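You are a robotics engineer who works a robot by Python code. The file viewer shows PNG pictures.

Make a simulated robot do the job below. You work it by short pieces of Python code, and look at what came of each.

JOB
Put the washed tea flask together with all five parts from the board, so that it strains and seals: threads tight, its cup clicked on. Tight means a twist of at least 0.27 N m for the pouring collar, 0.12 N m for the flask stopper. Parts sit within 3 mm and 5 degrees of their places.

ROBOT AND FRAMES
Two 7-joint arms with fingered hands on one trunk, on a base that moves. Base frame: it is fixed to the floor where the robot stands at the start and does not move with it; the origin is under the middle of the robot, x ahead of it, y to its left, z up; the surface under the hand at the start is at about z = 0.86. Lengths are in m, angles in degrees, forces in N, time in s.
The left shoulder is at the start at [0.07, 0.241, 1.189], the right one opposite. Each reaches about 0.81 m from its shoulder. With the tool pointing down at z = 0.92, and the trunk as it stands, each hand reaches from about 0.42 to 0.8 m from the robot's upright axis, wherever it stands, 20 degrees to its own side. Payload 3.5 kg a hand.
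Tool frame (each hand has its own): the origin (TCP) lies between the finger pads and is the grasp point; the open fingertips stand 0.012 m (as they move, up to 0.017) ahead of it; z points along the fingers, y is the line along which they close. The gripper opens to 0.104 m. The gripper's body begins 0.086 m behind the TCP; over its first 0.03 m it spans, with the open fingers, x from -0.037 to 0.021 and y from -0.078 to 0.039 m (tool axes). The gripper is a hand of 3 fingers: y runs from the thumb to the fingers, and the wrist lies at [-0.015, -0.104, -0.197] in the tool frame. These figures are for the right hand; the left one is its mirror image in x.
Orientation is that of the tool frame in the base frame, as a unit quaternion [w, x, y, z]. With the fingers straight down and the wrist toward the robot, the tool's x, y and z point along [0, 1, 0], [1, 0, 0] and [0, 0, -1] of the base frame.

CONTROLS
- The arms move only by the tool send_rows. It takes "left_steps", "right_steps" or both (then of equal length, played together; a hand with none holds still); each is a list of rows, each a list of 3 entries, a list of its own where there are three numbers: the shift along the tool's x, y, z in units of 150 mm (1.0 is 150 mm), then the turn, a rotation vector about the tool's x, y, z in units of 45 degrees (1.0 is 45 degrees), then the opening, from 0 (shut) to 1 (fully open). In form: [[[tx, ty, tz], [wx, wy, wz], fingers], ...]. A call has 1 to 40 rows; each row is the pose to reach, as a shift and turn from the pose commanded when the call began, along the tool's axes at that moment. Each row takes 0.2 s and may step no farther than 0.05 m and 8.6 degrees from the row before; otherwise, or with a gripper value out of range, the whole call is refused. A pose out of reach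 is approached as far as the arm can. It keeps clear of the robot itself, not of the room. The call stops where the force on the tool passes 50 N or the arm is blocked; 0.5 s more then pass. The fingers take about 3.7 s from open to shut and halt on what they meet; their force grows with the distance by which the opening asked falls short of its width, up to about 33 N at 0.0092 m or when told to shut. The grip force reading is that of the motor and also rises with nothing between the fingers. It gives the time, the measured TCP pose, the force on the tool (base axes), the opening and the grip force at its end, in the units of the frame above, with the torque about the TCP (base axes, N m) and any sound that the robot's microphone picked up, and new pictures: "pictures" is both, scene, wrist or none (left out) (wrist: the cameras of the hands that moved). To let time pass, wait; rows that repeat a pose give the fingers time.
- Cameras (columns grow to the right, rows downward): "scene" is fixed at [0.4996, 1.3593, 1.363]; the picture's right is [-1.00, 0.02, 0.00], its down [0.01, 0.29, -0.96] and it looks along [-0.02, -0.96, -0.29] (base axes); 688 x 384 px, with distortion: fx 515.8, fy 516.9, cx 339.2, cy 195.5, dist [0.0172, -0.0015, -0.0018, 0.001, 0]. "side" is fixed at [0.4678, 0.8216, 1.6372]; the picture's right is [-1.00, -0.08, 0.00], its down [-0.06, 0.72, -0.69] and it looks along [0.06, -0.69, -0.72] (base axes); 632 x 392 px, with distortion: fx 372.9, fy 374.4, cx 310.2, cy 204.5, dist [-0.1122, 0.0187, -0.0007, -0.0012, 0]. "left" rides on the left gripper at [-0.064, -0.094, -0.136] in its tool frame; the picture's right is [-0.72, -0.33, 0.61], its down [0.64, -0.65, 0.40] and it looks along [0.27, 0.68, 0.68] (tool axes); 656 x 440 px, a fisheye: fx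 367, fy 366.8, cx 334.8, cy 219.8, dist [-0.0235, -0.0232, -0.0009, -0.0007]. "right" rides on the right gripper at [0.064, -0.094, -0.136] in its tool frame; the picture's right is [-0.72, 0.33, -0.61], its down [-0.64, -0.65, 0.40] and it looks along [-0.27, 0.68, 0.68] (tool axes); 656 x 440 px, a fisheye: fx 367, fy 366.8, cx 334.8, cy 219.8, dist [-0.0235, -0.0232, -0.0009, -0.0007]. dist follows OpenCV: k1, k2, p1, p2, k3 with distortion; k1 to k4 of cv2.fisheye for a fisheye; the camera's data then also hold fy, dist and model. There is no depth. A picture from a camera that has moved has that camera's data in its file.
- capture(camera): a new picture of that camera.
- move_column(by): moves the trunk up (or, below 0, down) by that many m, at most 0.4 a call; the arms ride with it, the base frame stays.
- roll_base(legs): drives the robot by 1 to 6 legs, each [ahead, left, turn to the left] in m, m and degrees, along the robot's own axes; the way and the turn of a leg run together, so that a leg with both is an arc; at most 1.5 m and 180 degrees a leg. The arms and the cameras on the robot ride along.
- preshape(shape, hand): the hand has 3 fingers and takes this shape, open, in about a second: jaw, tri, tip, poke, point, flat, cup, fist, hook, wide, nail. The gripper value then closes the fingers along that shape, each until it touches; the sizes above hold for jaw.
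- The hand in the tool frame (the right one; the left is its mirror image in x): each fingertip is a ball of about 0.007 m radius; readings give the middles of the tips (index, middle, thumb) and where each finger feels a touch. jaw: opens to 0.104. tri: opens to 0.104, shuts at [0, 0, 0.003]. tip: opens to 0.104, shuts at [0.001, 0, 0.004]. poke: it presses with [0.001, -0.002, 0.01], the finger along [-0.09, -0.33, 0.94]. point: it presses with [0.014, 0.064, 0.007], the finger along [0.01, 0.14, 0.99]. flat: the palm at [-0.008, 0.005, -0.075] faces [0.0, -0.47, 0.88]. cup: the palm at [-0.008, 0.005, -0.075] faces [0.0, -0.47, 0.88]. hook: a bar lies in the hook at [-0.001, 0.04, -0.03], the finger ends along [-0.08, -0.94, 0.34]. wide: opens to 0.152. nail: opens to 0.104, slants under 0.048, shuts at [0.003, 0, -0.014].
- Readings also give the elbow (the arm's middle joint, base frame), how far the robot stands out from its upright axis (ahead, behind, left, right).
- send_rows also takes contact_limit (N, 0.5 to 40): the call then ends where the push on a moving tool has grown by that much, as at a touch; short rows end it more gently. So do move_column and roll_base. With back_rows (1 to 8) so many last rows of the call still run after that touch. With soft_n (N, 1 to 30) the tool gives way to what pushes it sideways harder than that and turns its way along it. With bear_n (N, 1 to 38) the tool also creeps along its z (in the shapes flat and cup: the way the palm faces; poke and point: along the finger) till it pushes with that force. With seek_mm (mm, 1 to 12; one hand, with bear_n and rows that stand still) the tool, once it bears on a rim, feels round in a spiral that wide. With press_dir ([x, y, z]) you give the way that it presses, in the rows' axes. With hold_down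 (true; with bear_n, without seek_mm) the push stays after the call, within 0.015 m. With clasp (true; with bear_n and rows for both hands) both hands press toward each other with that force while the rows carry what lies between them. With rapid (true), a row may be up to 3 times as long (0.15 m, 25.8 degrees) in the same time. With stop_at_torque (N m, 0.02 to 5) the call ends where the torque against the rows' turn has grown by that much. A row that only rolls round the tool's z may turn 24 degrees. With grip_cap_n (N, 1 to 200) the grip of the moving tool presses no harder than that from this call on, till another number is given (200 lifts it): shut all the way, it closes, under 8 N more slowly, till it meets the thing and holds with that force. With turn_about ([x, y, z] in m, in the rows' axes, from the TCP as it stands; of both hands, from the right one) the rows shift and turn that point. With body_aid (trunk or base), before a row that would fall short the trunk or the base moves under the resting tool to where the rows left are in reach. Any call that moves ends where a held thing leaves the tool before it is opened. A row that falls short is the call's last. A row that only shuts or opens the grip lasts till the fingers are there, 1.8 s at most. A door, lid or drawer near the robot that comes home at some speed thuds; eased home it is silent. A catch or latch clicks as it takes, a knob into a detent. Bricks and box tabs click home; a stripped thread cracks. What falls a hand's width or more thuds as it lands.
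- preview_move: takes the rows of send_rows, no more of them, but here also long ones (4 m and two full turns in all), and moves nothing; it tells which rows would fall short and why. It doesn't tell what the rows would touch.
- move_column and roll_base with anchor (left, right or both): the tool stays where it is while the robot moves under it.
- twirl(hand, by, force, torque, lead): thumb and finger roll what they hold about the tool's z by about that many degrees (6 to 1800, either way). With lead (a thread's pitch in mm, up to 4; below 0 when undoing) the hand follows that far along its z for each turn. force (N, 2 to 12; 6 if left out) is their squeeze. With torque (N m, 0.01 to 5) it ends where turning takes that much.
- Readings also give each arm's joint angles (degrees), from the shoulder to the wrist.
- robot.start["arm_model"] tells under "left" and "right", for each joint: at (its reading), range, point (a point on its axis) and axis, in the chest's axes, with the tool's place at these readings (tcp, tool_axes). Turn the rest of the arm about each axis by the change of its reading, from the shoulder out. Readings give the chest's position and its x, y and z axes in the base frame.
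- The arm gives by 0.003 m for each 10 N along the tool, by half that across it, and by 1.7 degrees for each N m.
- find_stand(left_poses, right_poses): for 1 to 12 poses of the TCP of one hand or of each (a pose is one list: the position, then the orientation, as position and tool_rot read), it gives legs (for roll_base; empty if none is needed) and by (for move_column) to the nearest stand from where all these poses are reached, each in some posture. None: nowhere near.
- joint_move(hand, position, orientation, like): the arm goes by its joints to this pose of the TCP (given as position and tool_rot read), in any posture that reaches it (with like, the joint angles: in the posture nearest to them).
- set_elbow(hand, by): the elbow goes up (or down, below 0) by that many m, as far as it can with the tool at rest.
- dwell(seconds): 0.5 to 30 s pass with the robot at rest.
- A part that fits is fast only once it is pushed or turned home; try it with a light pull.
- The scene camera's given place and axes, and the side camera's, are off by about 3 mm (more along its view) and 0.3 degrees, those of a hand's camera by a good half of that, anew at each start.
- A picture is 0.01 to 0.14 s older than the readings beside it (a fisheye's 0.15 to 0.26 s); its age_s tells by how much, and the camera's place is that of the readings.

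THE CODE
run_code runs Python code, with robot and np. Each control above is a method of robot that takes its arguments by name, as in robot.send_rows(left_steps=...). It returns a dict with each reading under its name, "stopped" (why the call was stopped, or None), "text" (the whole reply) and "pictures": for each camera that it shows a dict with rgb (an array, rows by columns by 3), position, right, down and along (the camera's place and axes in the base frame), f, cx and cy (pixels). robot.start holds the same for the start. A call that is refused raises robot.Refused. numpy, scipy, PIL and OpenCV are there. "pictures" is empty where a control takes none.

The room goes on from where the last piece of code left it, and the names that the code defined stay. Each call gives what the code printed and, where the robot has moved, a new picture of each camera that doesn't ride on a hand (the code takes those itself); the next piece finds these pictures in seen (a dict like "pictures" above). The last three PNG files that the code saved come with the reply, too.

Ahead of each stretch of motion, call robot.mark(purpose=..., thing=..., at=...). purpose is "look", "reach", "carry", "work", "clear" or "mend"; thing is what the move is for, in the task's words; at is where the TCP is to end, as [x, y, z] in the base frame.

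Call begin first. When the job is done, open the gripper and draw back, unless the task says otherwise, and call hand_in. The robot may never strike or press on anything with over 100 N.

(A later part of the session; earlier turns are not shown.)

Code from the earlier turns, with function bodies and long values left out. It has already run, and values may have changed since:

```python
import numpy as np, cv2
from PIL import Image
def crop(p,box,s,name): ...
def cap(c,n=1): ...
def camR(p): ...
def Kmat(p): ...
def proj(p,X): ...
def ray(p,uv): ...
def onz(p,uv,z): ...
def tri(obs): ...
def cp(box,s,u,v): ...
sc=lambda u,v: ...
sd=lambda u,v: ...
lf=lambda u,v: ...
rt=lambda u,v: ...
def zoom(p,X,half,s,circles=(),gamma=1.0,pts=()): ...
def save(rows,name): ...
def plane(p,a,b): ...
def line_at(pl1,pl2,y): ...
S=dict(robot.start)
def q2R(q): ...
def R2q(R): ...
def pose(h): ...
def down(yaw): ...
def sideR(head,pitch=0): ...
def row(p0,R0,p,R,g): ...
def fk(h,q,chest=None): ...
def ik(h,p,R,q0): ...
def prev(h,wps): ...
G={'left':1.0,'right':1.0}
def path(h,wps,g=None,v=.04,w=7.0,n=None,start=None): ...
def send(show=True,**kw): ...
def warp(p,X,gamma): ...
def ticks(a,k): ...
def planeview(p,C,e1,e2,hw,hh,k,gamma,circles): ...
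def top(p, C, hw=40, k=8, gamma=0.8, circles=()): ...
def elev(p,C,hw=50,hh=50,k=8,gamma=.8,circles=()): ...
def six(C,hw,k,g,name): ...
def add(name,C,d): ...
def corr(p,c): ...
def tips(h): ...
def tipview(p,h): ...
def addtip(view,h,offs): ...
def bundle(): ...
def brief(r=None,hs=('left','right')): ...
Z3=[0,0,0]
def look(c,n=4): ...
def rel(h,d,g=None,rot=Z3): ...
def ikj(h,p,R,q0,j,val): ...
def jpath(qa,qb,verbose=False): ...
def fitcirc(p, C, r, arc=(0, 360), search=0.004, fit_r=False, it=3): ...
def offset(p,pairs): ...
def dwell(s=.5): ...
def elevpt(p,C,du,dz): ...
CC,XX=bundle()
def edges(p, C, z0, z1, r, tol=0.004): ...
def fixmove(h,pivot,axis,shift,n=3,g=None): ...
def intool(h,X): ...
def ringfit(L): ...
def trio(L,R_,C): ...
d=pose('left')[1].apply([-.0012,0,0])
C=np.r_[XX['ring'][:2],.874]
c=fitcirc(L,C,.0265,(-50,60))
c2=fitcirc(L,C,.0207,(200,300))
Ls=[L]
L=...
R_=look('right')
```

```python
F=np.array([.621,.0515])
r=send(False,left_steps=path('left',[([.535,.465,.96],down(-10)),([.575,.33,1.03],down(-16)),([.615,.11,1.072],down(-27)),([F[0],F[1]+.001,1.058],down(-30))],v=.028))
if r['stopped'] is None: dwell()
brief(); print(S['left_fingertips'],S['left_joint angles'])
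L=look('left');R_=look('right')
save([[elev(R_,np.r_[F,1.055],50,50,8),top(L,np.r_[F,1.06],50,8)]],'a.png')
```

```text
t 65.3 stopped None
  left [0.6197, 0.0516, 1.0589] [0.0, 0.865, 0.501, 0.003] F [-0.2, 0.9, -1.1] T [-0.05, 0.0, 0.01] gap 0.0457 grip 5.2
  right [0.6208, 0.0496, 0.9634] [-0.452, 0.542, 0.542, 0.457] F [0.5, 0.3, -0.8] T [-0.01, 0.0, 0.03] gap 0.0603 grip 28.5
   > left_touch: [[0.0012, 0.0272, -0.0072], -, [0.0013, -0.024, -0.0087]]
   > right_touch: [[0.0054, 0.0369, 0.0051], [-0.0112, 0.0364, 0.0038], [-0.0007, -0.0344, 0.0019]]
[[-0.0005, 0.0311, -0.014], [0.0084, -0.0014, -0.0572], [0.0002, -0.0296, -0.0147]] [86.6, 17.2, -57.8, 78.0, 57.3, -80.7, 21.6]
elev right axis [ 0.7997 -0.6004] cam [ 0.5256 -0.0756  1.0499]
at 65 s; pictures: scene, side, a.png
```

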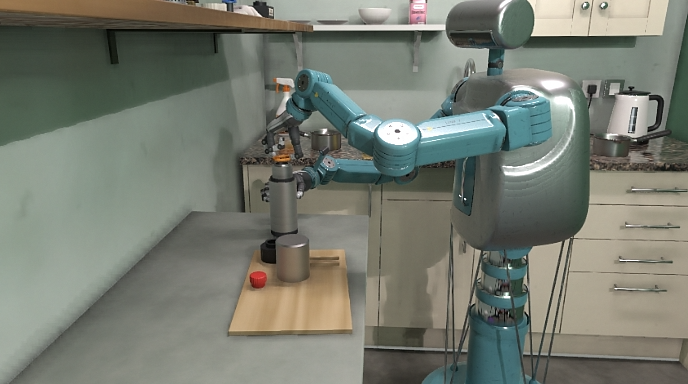

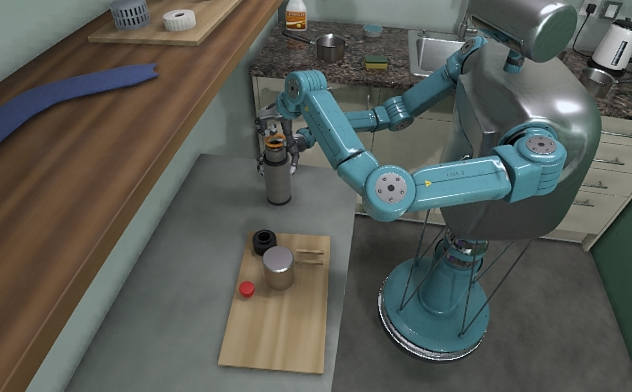

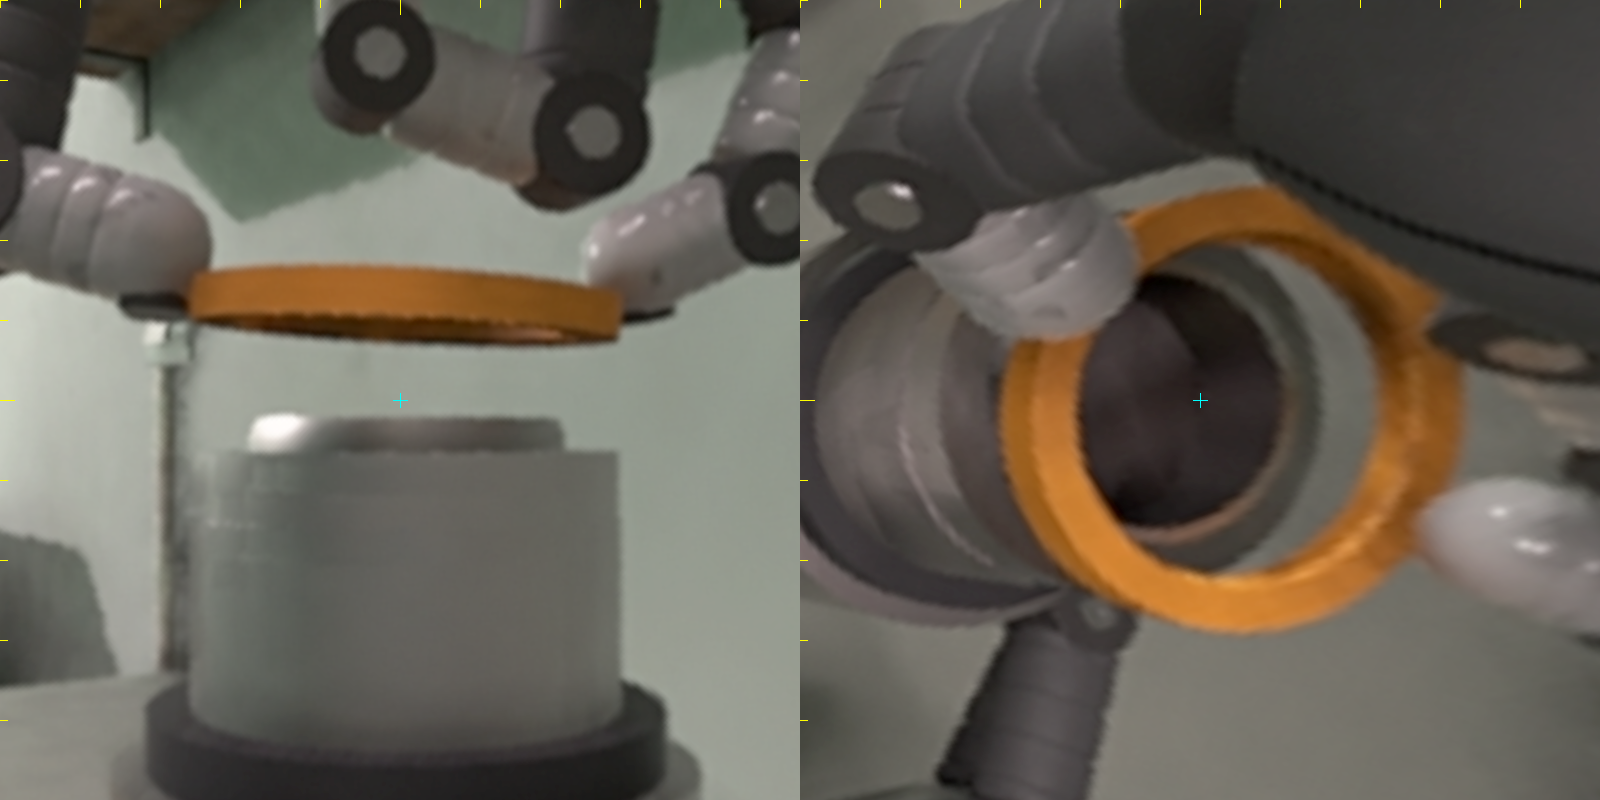

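```python
a1=fitcirc(L,np.r_[F,1.0696],.0207,(175,280)); a2=fitcirc(L,np.r_[F,1.0696],.0265,(-110,15)); a3=fitcirc(L,np.r_[F,1.053],.0168,(-100,80)); a4=fitcirc(L,np.r_[F,1.0485],.026,(-60,60))
print(a1,a2,a3,a4)
save([[top(L,np.r_[F,1.0696],40,10,.8,[a1,a2]),top(L,np.r_[F,1.053],40,10,.8,[a3,a4])]],'a.png')
```

```text
[0.6186 0.0506 1.0696 0.0207] [0.6165 0.0505 1.0696 0.0265] [0.6211 0.0519 1.053  0.0168] [0.6215 0.0518 1.0485 0.026 ]
at 65 s; pictures: a.png
```

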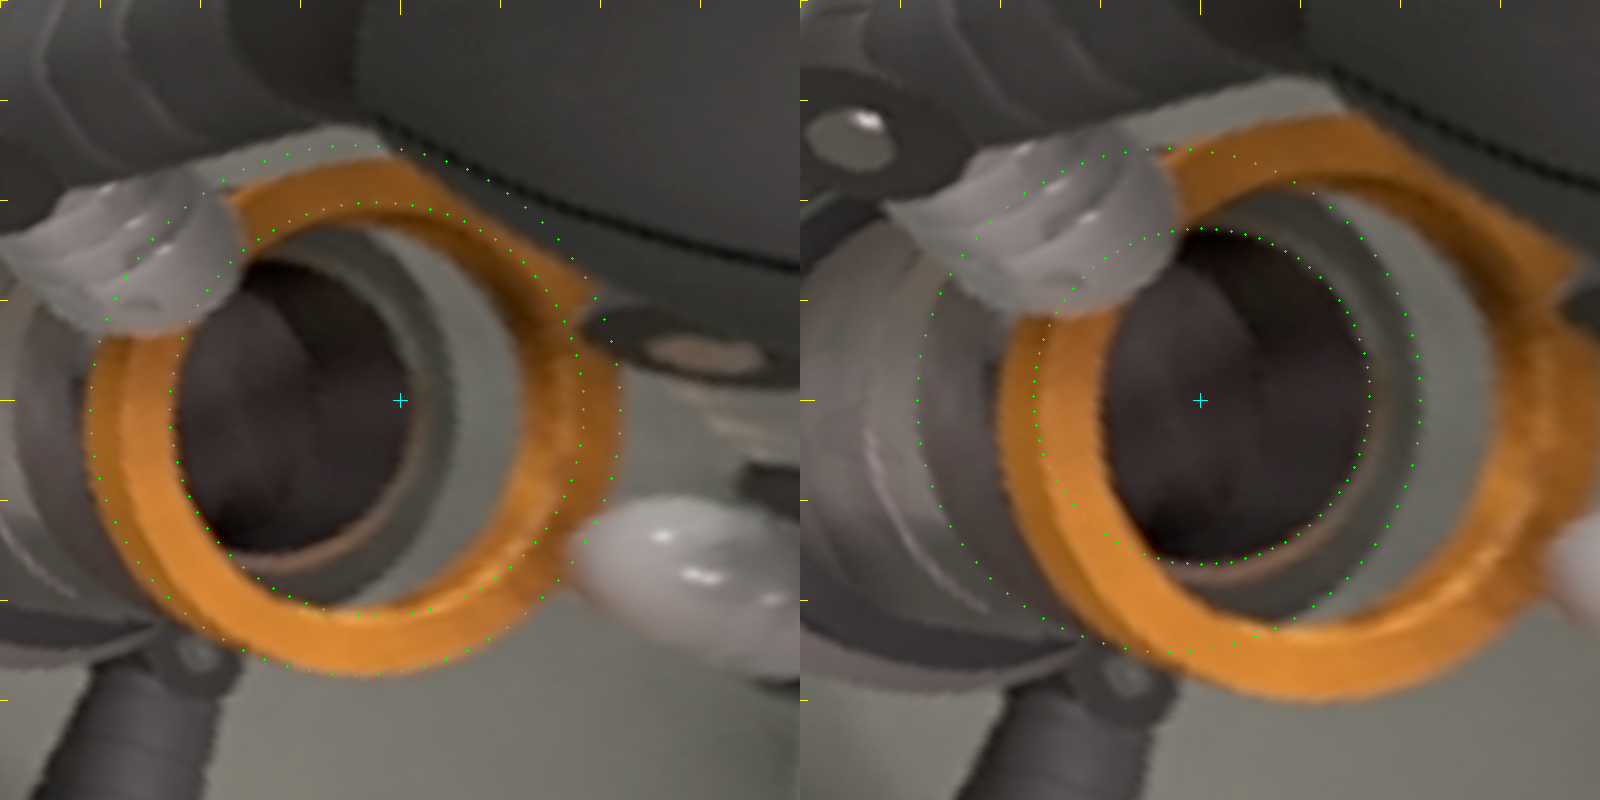

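```python
r=send(False,left_steps=fixmove('left',[.6196,.0499,1.066],[.022,-.04,1],[.0016,.002,-.008],n=4)); dwell(); brief(hs=['left'])
L=look('left');R_=look('right')
zt=1.0684+S['left_position'][2]-1.0589
a3=fitcirc(L,np.r_[F,1.053],.0168,(-100,80)); print(a3,zt)
save([[elev(R_,np.r_[F,1.055],40,40,10),top(L,np.r_[a3[:2],zt],40,10,.8,[a3])]],'a.png')
```

```text
t 67.0 stopped None
  left [0.6217, 0.0536, 1.0503] [0.022, 0.865, 0.502, -0.002] F [-0.1, 0.6, 0.1] T [0.01, -0.03, 0.0] gap 0.0445 grip 4.7
   > left_touch: [[-0.0005, 0.0274, -0.0068], -, [0.0001, -0.0252, -0.0085]]
   > right_touch: [[0.0059, 0.037, 0.0048], [-0.0107, 0.037, 0.0046], [0.0002, -0.0341, 0.0016]]
[0.6202 0.053  1.053  0.0168] 1.0598
elev right axis [ 0.7997 -0.6004] cam [ 0.5256 -0.0756  1.0499]
at 67 s; pictures: scene, side, a.png
```

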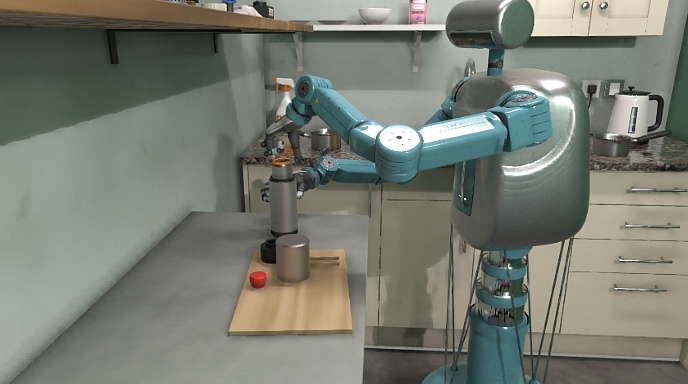

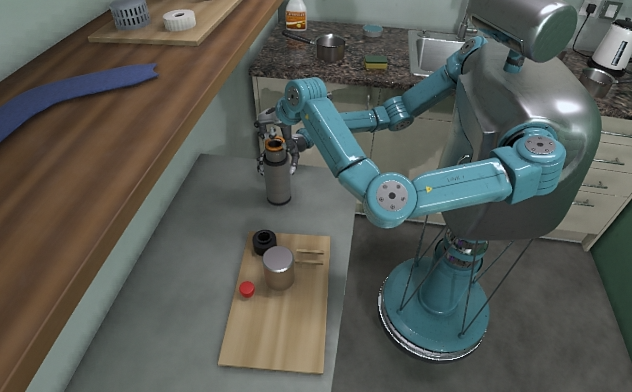

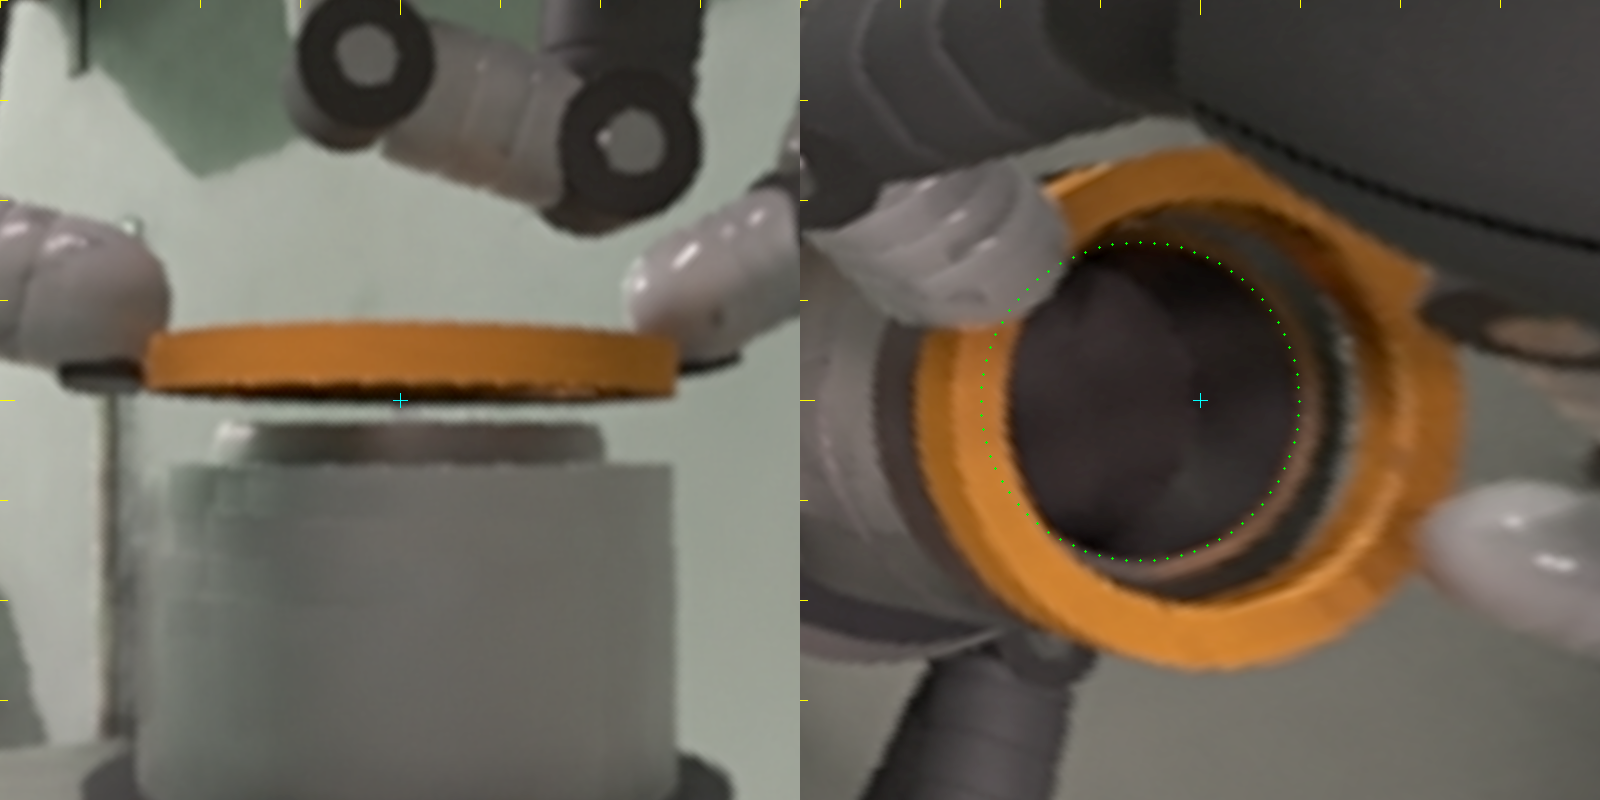

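```python
r=send(False,left_steps=[rel('left',[.0002,.0006,-dz]) for dz in(.0015,.003,.0045,.006,.0072)],contact_limit=2); dwell(); brief(hs=['left'])
L=look('left');R_=look('right')
a3=fitcirc(L,np.r_[F,1.053],.0168,(-100,80)); print(a3)
save([[elev(R_,np.r_[F,1.055],40,40,10),top(L,np.r_[a3[:2],1.0535],40,10,.8,[a3])]],'a.png')
```

```text
t 68.9 stopped None
  left [0.6221, 0.0543, 1.0445] [0.022, 0.865, 0.502, -0.002] F [1.7, 0.1, 1.2] T [0.03, 0.06, 0.0] gap 0.0444 grip 5.2
   > left_touch: [[0.0012, 0.0259, -0.0085], -, [0.0012, -0.025, -0.0089]]
   > right_touch: [[0.006, 0.0369, 0.0055], [-0.0107, 0.0372, 0.0046], [-0.0005, -0.0341, 0.0017]]
[0.6198 0.0533 1.053  0.0168]
elev right axis [ 0.7997 -0.6004] cam [ 0.5256 -0.0756  1.0499]
at 69 s; pictures: scene, side, a.png
```

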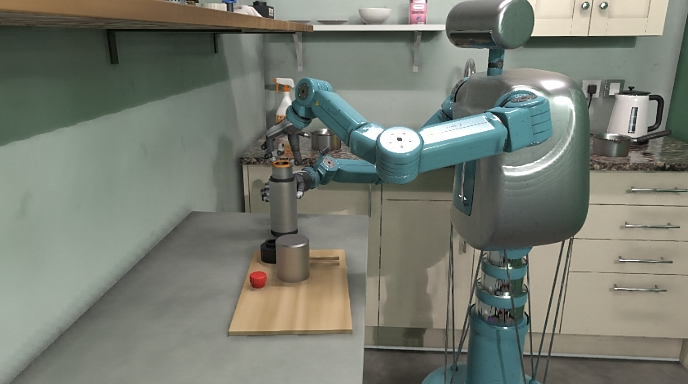

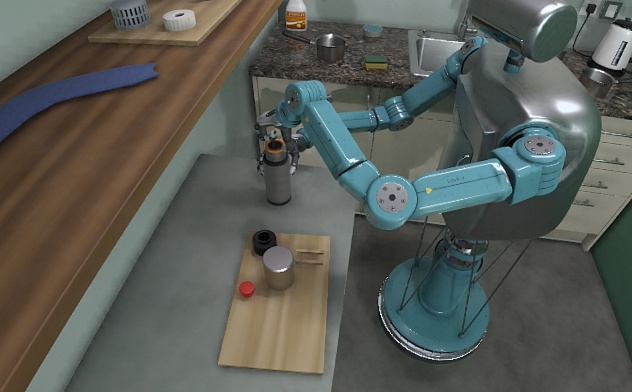

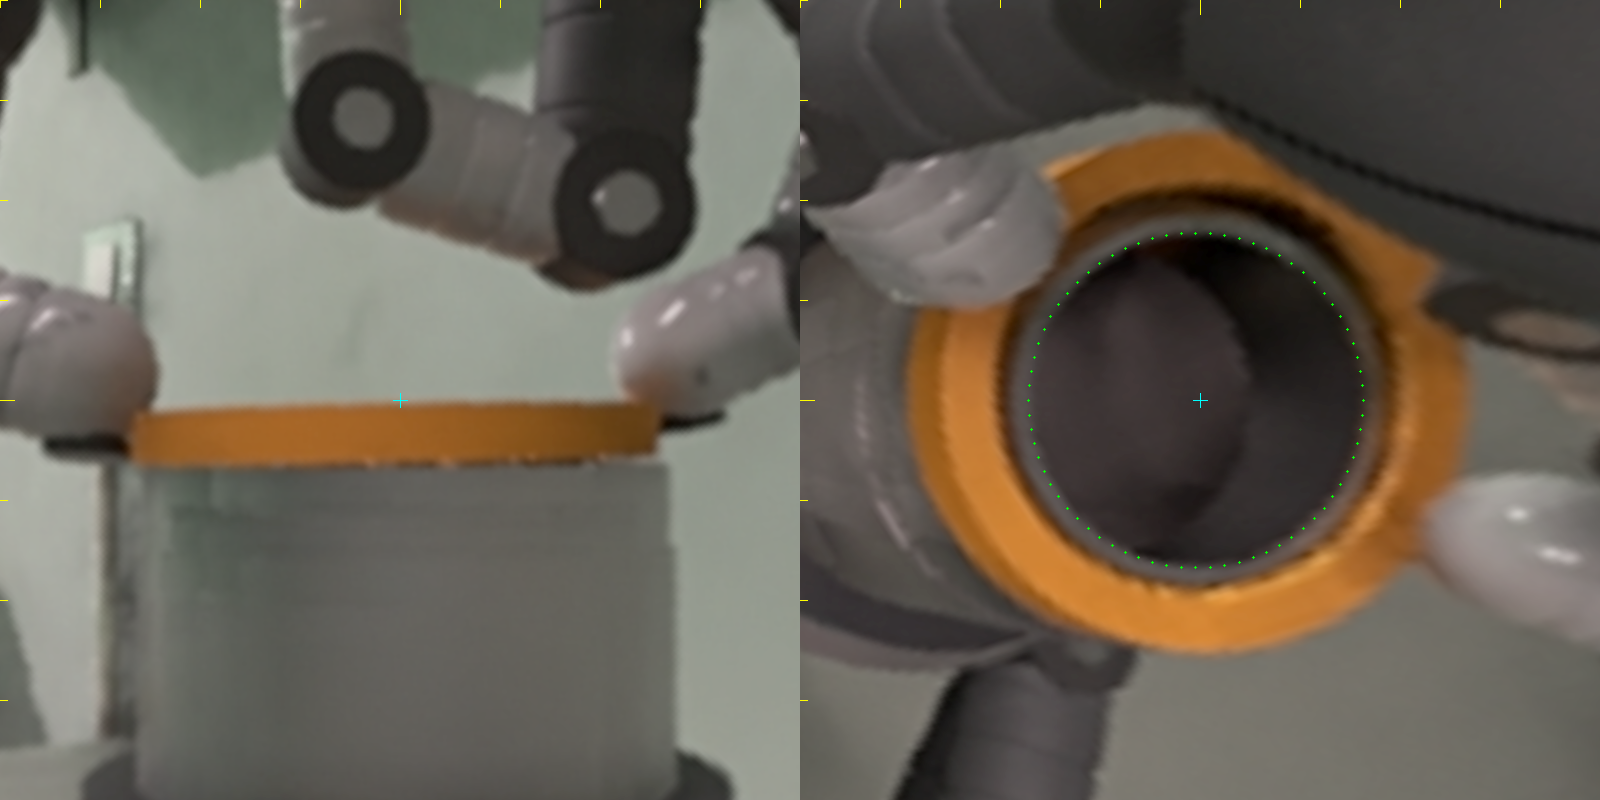

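```python
robot.mark(purpose='clear',thing='sealing ring',at=[.622,.054,1.085])
r=send(False,left_steps=[rel('left',Z3,.5),rel('left',[0,0,.004],.56),rel('left',[0,0,.014],.62),rel('left',[0,0,.03],.68),rel('left',[0,0,.042],.72)]); brief(hs=['left'])
r=robot.preshape(shape='jaw',hand='left'); S.update(r); G['left']=1.0; brief(hs=['left']); print(S['left_fingertips'])
L=look('left');R_=look('right')
a3=fitcirc(L,np.r_[F,1.053],.0168); print(a3)
save([[elev(R_,np.r_[F,1.055],40,40,10),top(L,np.r_[a3[:2],1.0535],40,10,.8,[a3])]],'a.png')
```

```text
t 70.8 stopped None
  left [0.623, 0.0555, 1.0855] [0.022, 0.865, 0.502, -0.002] F [-1.0, -0.1, -0.4] T [0.0, 0.02, 0.03] gap 0.0732 grip 0.1
   > right_touch: [[0.0058, 0.0366, 0.0047], [-0.0109, 0.0371, 0.0039], [0.0004, -0.0336, 0.0017]]
   > left joints allow a turn about the tool's z of: [60.0, -100.0]
t 71.7 stopped None
  left [0.6231, 0.0555, 1.0853] [0.022, 0.865, 0.502, -0.002] F [1.0, 0.3, 0.2] T [-0.01, -0.02, -0.01] gap 0.1032 grip 0.1
   > right_touch: [[0.0058, 0.0366, 0.0048], [-0.0113, 0.0372, 0.0031], [-0.0001, -0.0339, 0.0028]]
[[-0.0054, 0.0595, 0.0033], [0.0101, 0.0552, 0.0046], [0.0001, -0.0596, 0.0018]]
[0.6205 0.0521 1.053  0.0168]
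elev right axis [ 0.7997 -0.6004] cam [ 0.5256 -0.0756  1.0499]
at 72 s; pictures: scene, side, a.png
```

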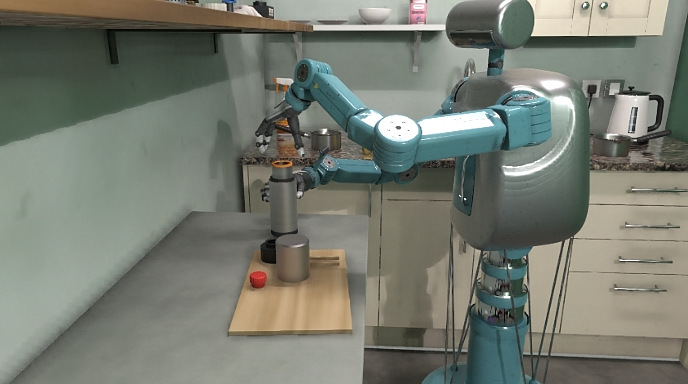

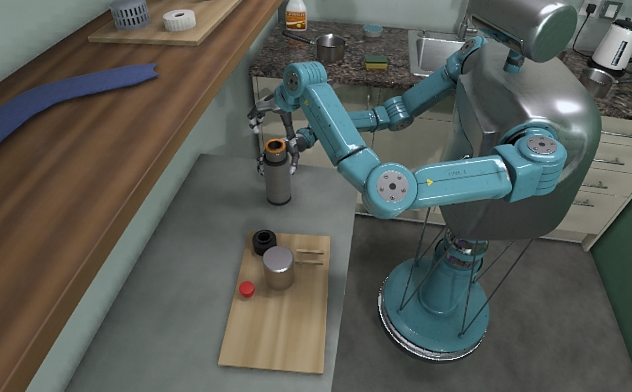

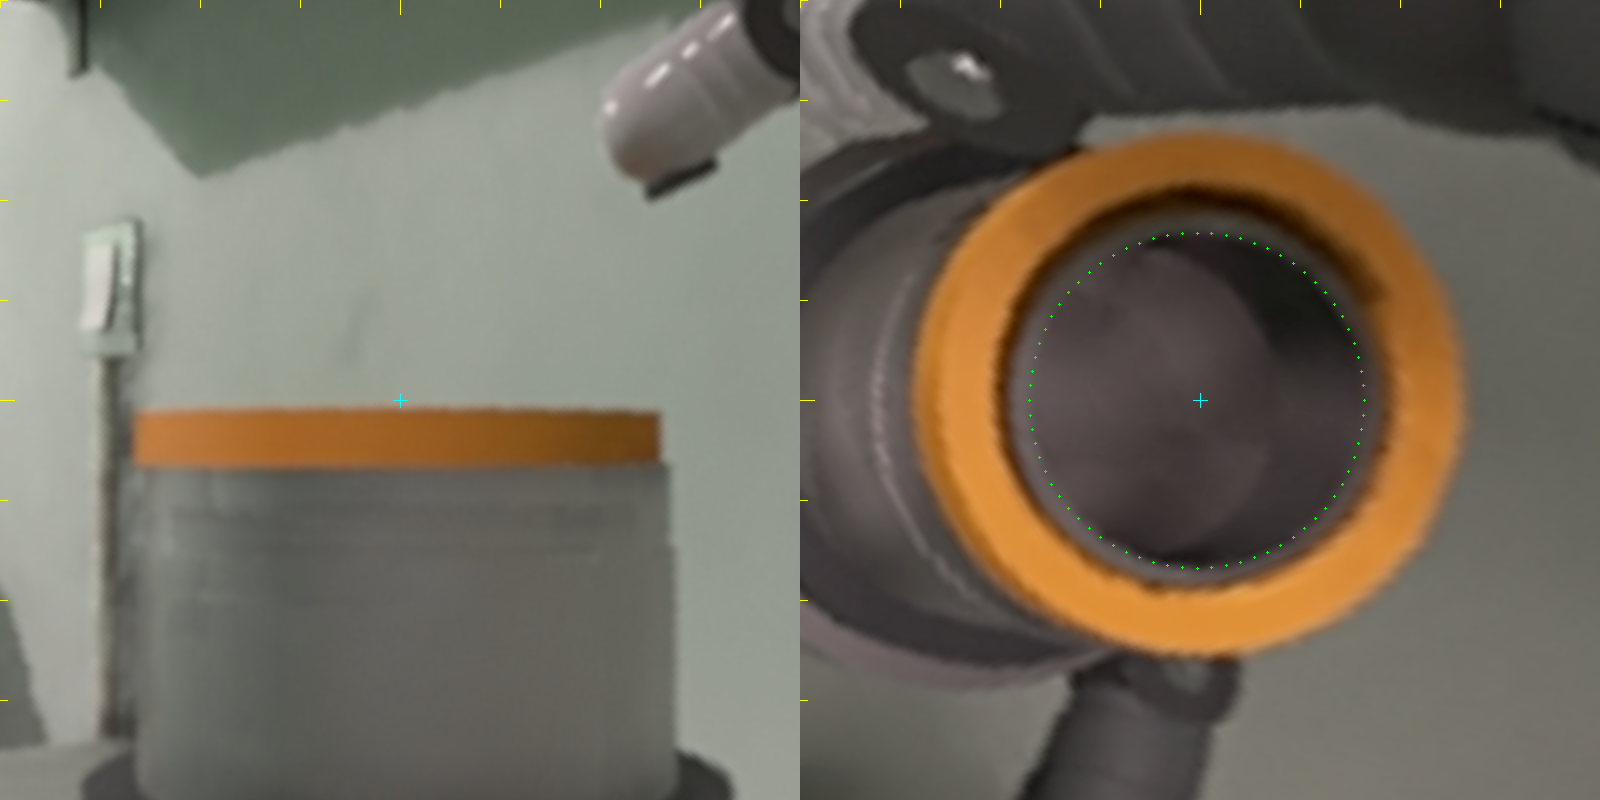

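```python
cx,cy=XX['collar'][:2]
wl=[([.628,.17,1.085],down(-12)),([cx,cy-.005,1.0],down(8)),([cx,cy-.0014,.932],down(15))]
print(prev('left',wl+[([cx,cy,.896],down(15)),([cx,cy,1.05],down(15)),(np.r_[F,1.09],down(55)),(np.r_[F,1.05],down(55))]+[(np.r_[F,1.05],down(y)) for y in(65,75,20,-20,-60,-80,-90,-100,-110)]))
robot.mark(purpose='reach',thing='pouring collar',at=[cx,cy,.896])
r=send(False,left_steps=path('left',wl,g=.72)); dwell(); brief(hs=['left']); print(S['left_joint angles'],S['left_fingertips'])
L=look('left');R_=look('right')
c1=fitcirc(L,XX['collar'],.0147,fit_r=True); c2=fitcirc(L,XX['collar']-[0,0,.008],.029,(-90,110),fit_r=True); print(c1,c2,intool('left',c1))
save([[top(L,XX['collar'],45,8,.5,[c1,c2]),elev(R_,XX['collar']-[0,0,.015],45,45,8,.6,[c1,c2])]],'a.png')
```

```text
left hand would fall short: row 15, 16 (row 15: the arm is stretched; short by 0.001 m and 5.0 degrees; no clear posture reaches the last pose from here; it does with the base 0.1 m ahead and 0.0 to the left; it does with the tool turned by [13.0, -27.0, 0.0] degrees about the base axes; with body_aid the robot looks for a place from which the rows are in reach)
left fingertips at the last pose, as now bent (base frame): [[0.595, -0.003, 1.047], [0.611, -0.005, 1.045], [0.642, 0.107, 1.048]]
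t 74.8 stopped None
  left [0.6309, 0.2405, 0.9317] [0.001, 0.612, 0.79, 0.0] F [0.0, -0.1, -0.3] T [0.02, 0.02, 0.01] gap 0.0753 grip 0.1
   > right_touch: [[0.0058, 0.0368, 0.0044], [-0.0105, 0.0368, 0.0041], [-0.0005, -0.0336, 0.002]]
[71.2, 35.9, -59.7, 87.1, 36.4, -81.1, 56.8] [[-0.0063, 0.0448, 0.0037], [0.0108, 0.0453, 0.0041], [0.0, -0.0462, 0.0033]]
[0.6299 0.2443 0.912  0.0149] [0.6297 0.2433 0.904  0.0303] [ 3.9239 -0.0289 19.6817]
elev right axis [ 0.9501 -0.312 ] cam [ 0.5257 -0.0756  1.0501]
at 75 s; pictures: scene, side, a.png
```

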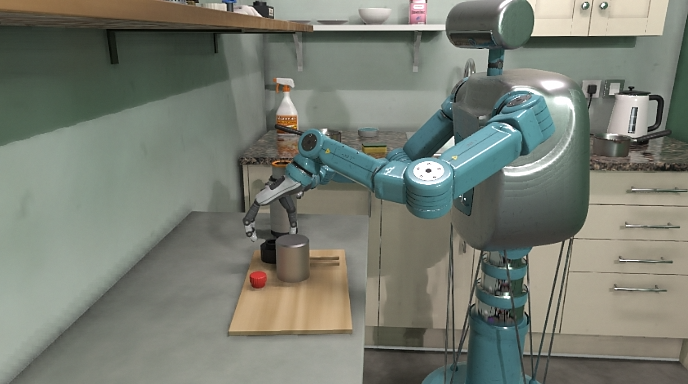

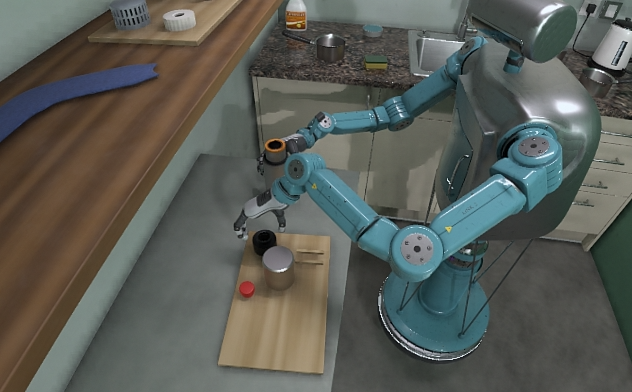

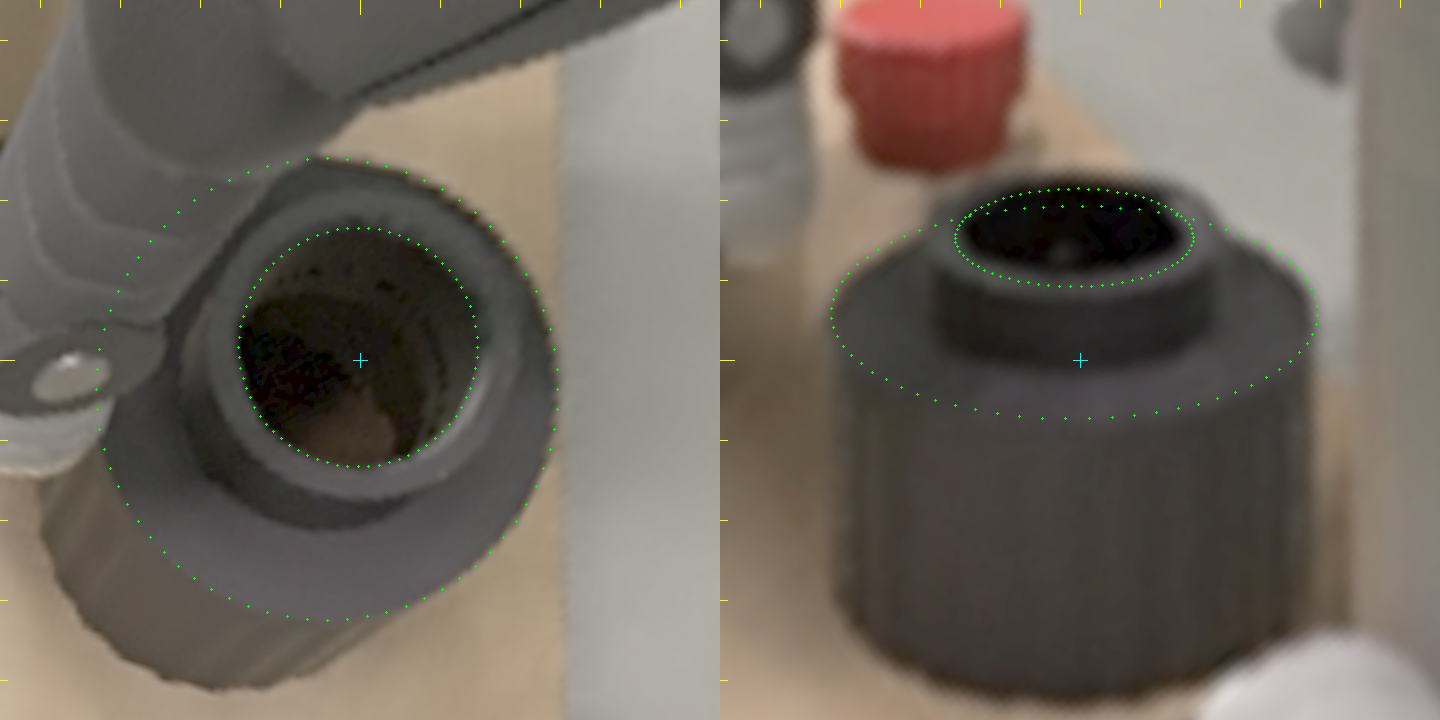

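```python
cx,cy=.6296,.2433
tg=np.array([cx,cy,.894])-down(15).apply([.0014,-.0008,0])
rows=path('left',[(tg,down(15))],g=.68,n=5); rows.append([rows[-1][0],rows[-1][1],0.0])
r=send(False,left_steps=rows,grip_cap_n=20); brief(hs=['left']); print(S['left_fingertips'])
L=look('left');R_=look('right')
c1=fitcirc(L,[cx,cy,.913],.0148,(-170,50)); c2=fitcirc(L,[cx,cy,.904],.0303,(-80,-10)); c3=fitcirc(L,[cx,cy,.8705],.0303,(205,290)); print(c1,c2,c3,[intool('left',c) for c in(c1,c2,c3)])
save([[top(L,[cx,cy,.904],45,8,.5,[c1,c2,c3]),elev(R_,XX['collar']-[0,0,.015],45,45,8,.6,[c1,c2,c3])]],'a.png')
```

```text
t 77.7 stopped None
  left [0.6304, 0.2421, 0.8958] [0.0, 0.608, 0.794, 0.0] F [-0.8, 0.6, 0.2] T [-0.02, 0.04, 0.0] gap 0.0522 grip 19.9
   > left_touch: [[-0.0054, 0.0268, 0.0044], [0.0094, 0.0255, 0.0038], [-0.0011, -0.0331, 0.0031]]
   > right_touch: [[0.0058, 0.0367, 0.0047], [-0.0107, 0.0373, 0.0041], [0.0, -0.0335, 0.0015]]
   > left joints allow a turn about the tool's z of: [90.0, -80.0]
[[-0.0051, 0.0314, 0.004], [0.0112, 0.031, 0.0033], [-0.0015, -0.0367, 0.0028]]
[0.6282 0.2437 0.913  0.0148] [0.6282 0.2432 0.904  0.0303] [0.6283 0.2437 0.8705 0.0303] [array([  2.1666,  -1.7091, -17.2   ]), array([ 1.6018, -1.8044, -8.2   ]), array([ 2.1014, -1.6125, 25.3   ])]
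elev right axis [ 0.9501 -0.312 ] cam [ 0.5257 -0.0756  1.0501]
at 78 s; pictures: scene, side, a.png
```

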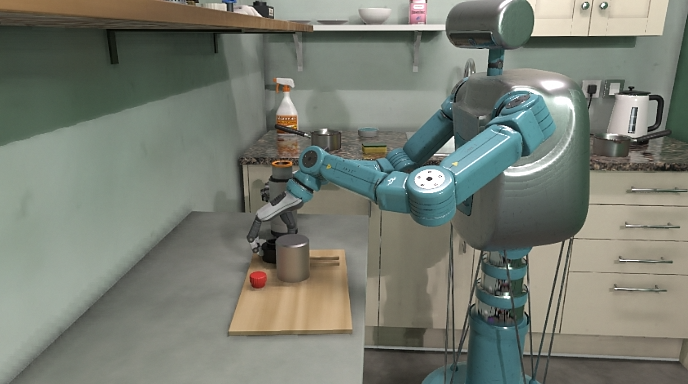

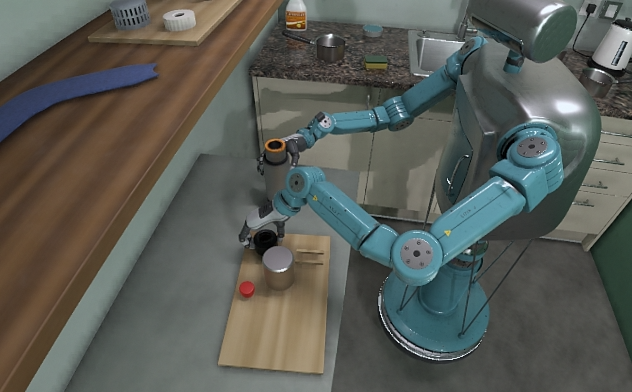

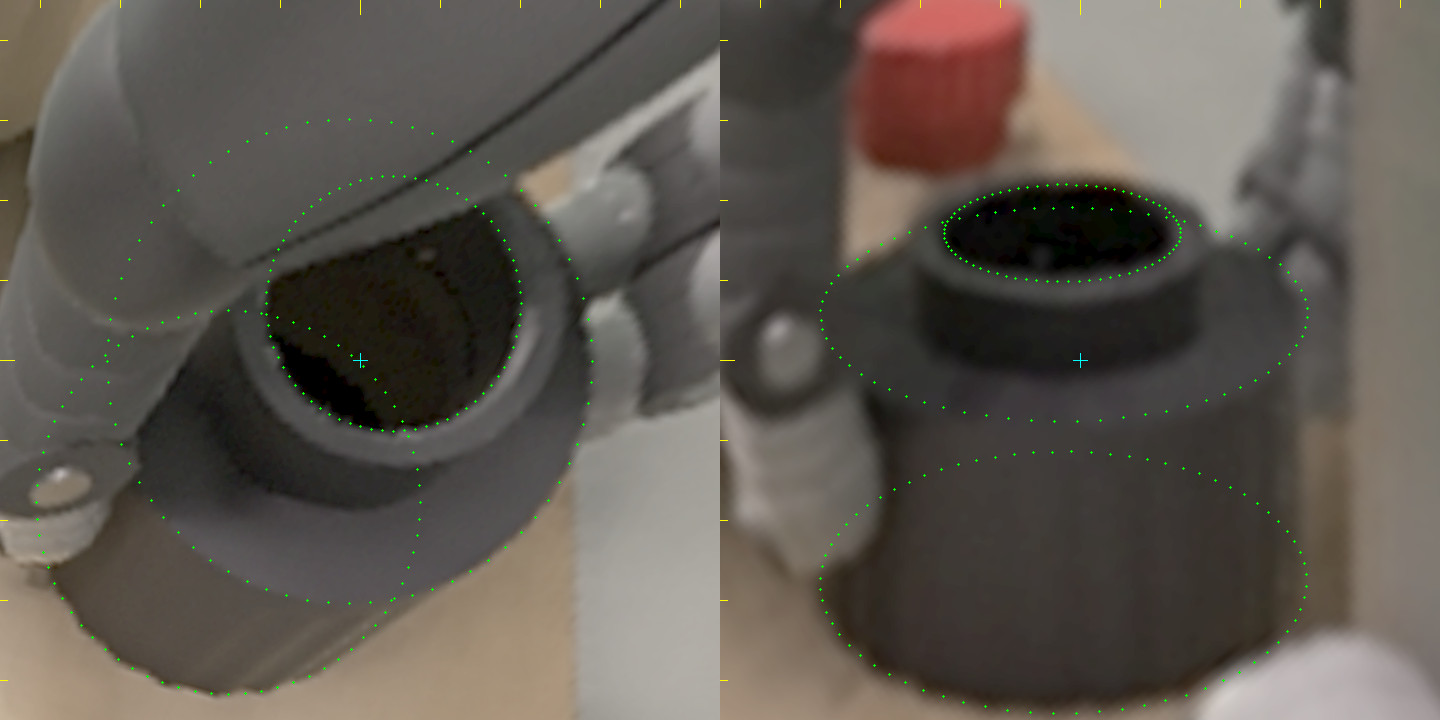

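```python
F=np.array([.6207,.0522]); CT=np.array([.002,-.0017,0])
tg=np.r_[F,1.087]-down(60).apply(CT)
robot.mark(purpose='carry',thing='pouring collar',at=[tg[0],tg[1],1.055])
r=send(False,left_steps=path('left',[([.63,.24,.98],down(15)),([.627,.17,1.095],down(35)),(tg+[0,.015,.014],down(57)),(tg,down(60))],v=.035))
if r['stopped'] is None: dwell()
brief(); print(S['left_fingertips'],S['left_joint angles'])
L=look('left');R_=look('right'); p0,R0=pose('left'); cc=p0+R0.apply(CT)
def collarfit(L,az):
    p0,R0=pose('left'); cc=p0+R0.apply(CT); o=az-15
    return fitcirc(L,cc+[0,0,.0172],.0148,(-170+o,50+o)),fitcirc(L,cc+[0,0,.0082],.0303,(-80+o,-10+o)),fitcirc(L,cc-[0,0,.0253],.0303,(205+o,290+o),search=.002)
cs=collarfit(L,60); print(cs,[intool('left',c) for c in cs])
n2=fitcirc(L,np.r_[F,1.015],.032,(205,335)); print(n2)
save([[elev(R_,np.r_[F,1.065],50,50,8,.7),top(L,np.r_[F,1.05],50,8,.6,list(cs)+[n2])]],'a.png')
```

```text
t 81.3 stopped None
  left [0.6247, 0.0521, 1.0859] [-0.002, 0.258, 0.966, 0.001] F [-0.1, 0.0, 0.6] T [-0.02, 0.01, 0.0] gap 0.0501 grip 20.2
  right [0.6209, 0.0496, 0.9634] [-0.452, 0.542, 0.541, 0.457] F [0.4, 0.3, 0.4] T [-0.02, 0.0, 0.01] gap 0.0603 grip 28.1
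   > left_touch: [[-0.0059, 0.0278, 0.0043], [0.0101, 0.0265, 0.0037], [-0.0005, -0.0325, 0.0029]]
   > right_touch: [[0.0054, 0.0375, 0.0051], [-0.0112, 0.0375, 0.0046], [-0.0006, -0.0335, 0.0017]]
[[-0.0051, 0.0314, 0.004], [0.0112, 0.031, 0.0033], [0.0, -0.0377, 0.0036]] [105.2, -10.8, -79.5, 37.8, 49.7, -110.4, 98.3]
(array([0.6217, 0.0521, 1.1031, 0.0148]), array([0.6222, 0.0521, 1.0941, 0.0303]), array([0.6225, 0.0515, 1.0606, 0.0303])) [array([  2.6846,  -1.5091, -17.197 ]), array([ 2.21  , -1.2991, -8.1988]), array([ 1.5217, -1.5971, 25.2983])]
[0.6241 0.0513 1.015  0.032 ]
elev right axis [ 0.8025 -0.5967] cam [ 0.5257 -0.0756  1.0499]
at 81 s; pictures: scene, side, a.png
```

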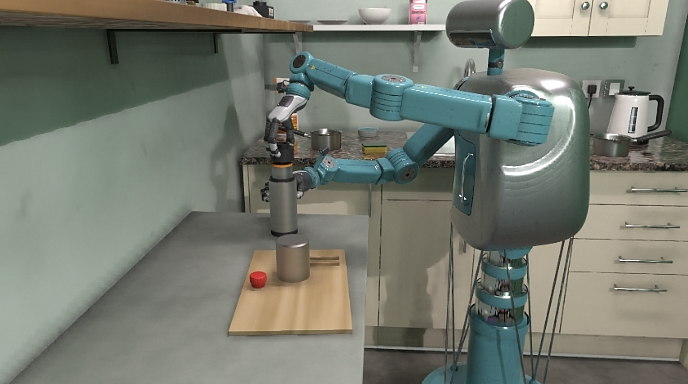

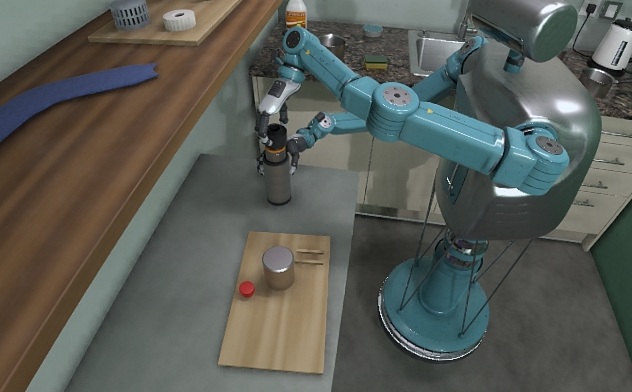

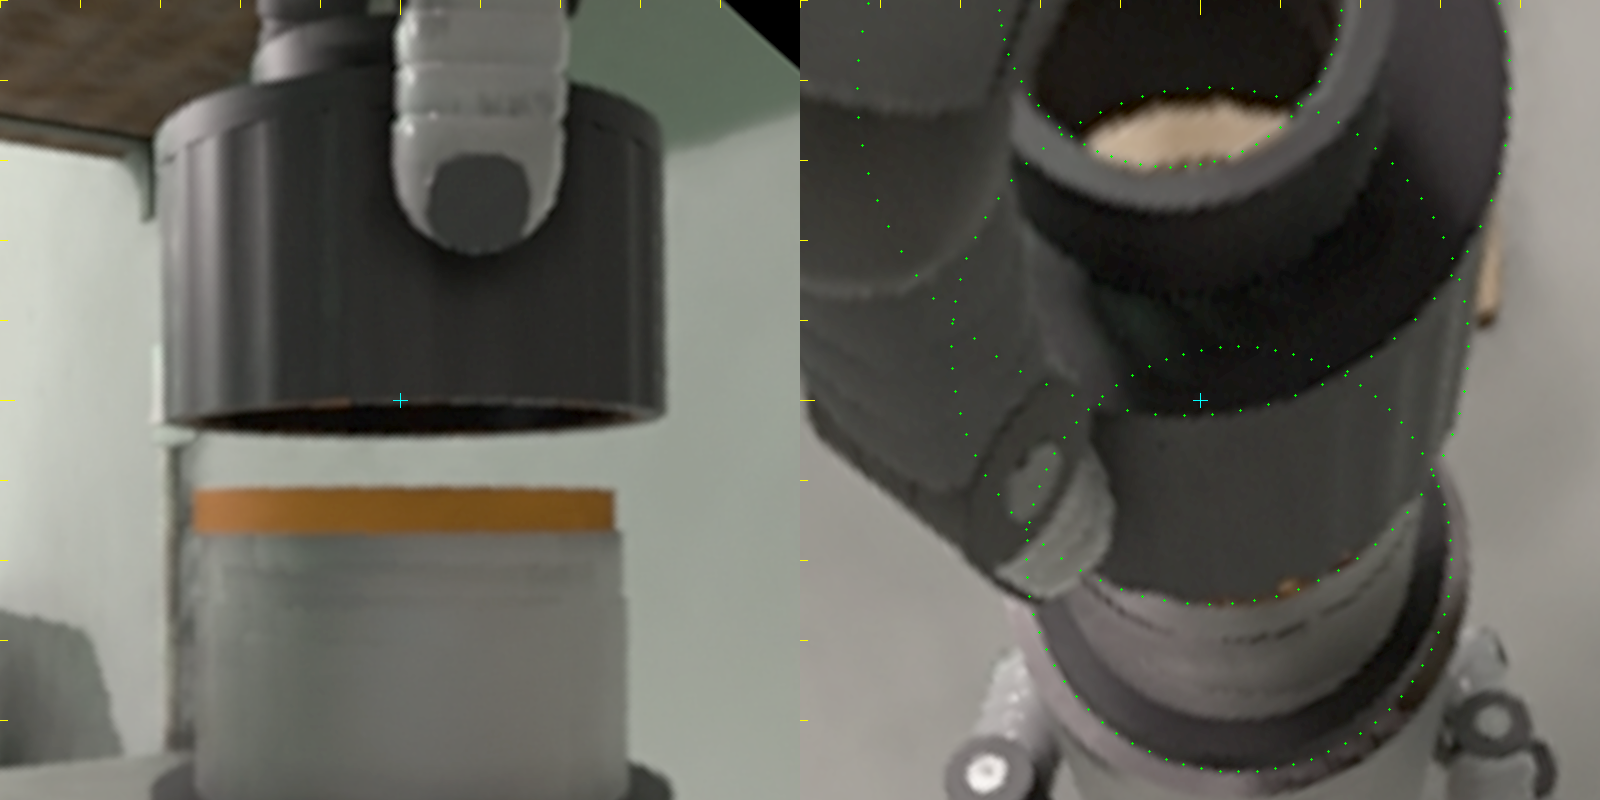

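```python
r=send(False,left_steps=fixmove('left',cs[2][:3],[-.018,.003,1],[.0009,.0027,-.006],n=3)); dwell(); brief(hs=['left'])
L=look('left');R_=look('right')
cs=collarfit(L,60); print(cs)
n2=fitcirc(L,np.r_[F+[.003,0],1.010],.032,(205,335)); n3=fitcirc(L,np.r_[F+[.003,0],1.0156],.0268,(215,335),search=.003); print(n2,n3)
save([[elev(R_,np.r_[F,1.06],40,40,10,.7),elev(L,np.r_[n2[:2],1.03],40,40,10,.6)]],'a.png')
```

```text
t 82.8 stopped None
  left [0.6258, 0.0538, 1.0786] [-0.011, 0.257, 0.966, 0.0] F [-0.4, 0.2, -0.9] T [-0.01, 0.05, 0.02] gap 0.0501 grip 19.8
   > left_touch: [[-0.0053, 0.0269, 0.0036], [0.0092, 0.0259, 0.004], [-0.001, -0.0327, 0.0029]]
   > right_touch: [[0.0063, 0.0373, 0.005], [-0.01, 0.037, 0.0047], [-0.0002, -0.0344, 0.0024]]
(array([0.623 , 0.0547, 1.0959, 0.0148]), array([0.6233, 0.0541, 1.0869, 0.0303]), array([0.6227, 0.0542, 1.0534, 0.0303]))
[0.6229 0.0525 1.01   0.032 ] [0.6229 0.0531 1.0156 0.0268]
elev right axis [ 0.803 -0.596] cam [ 0.5258 -0.0757  1.0498]
elev right axis [0.993  0.1178] cam [ 0.6361 -0.0586  1.2141]
at 83 s; pictures: scene, side, a.png
```

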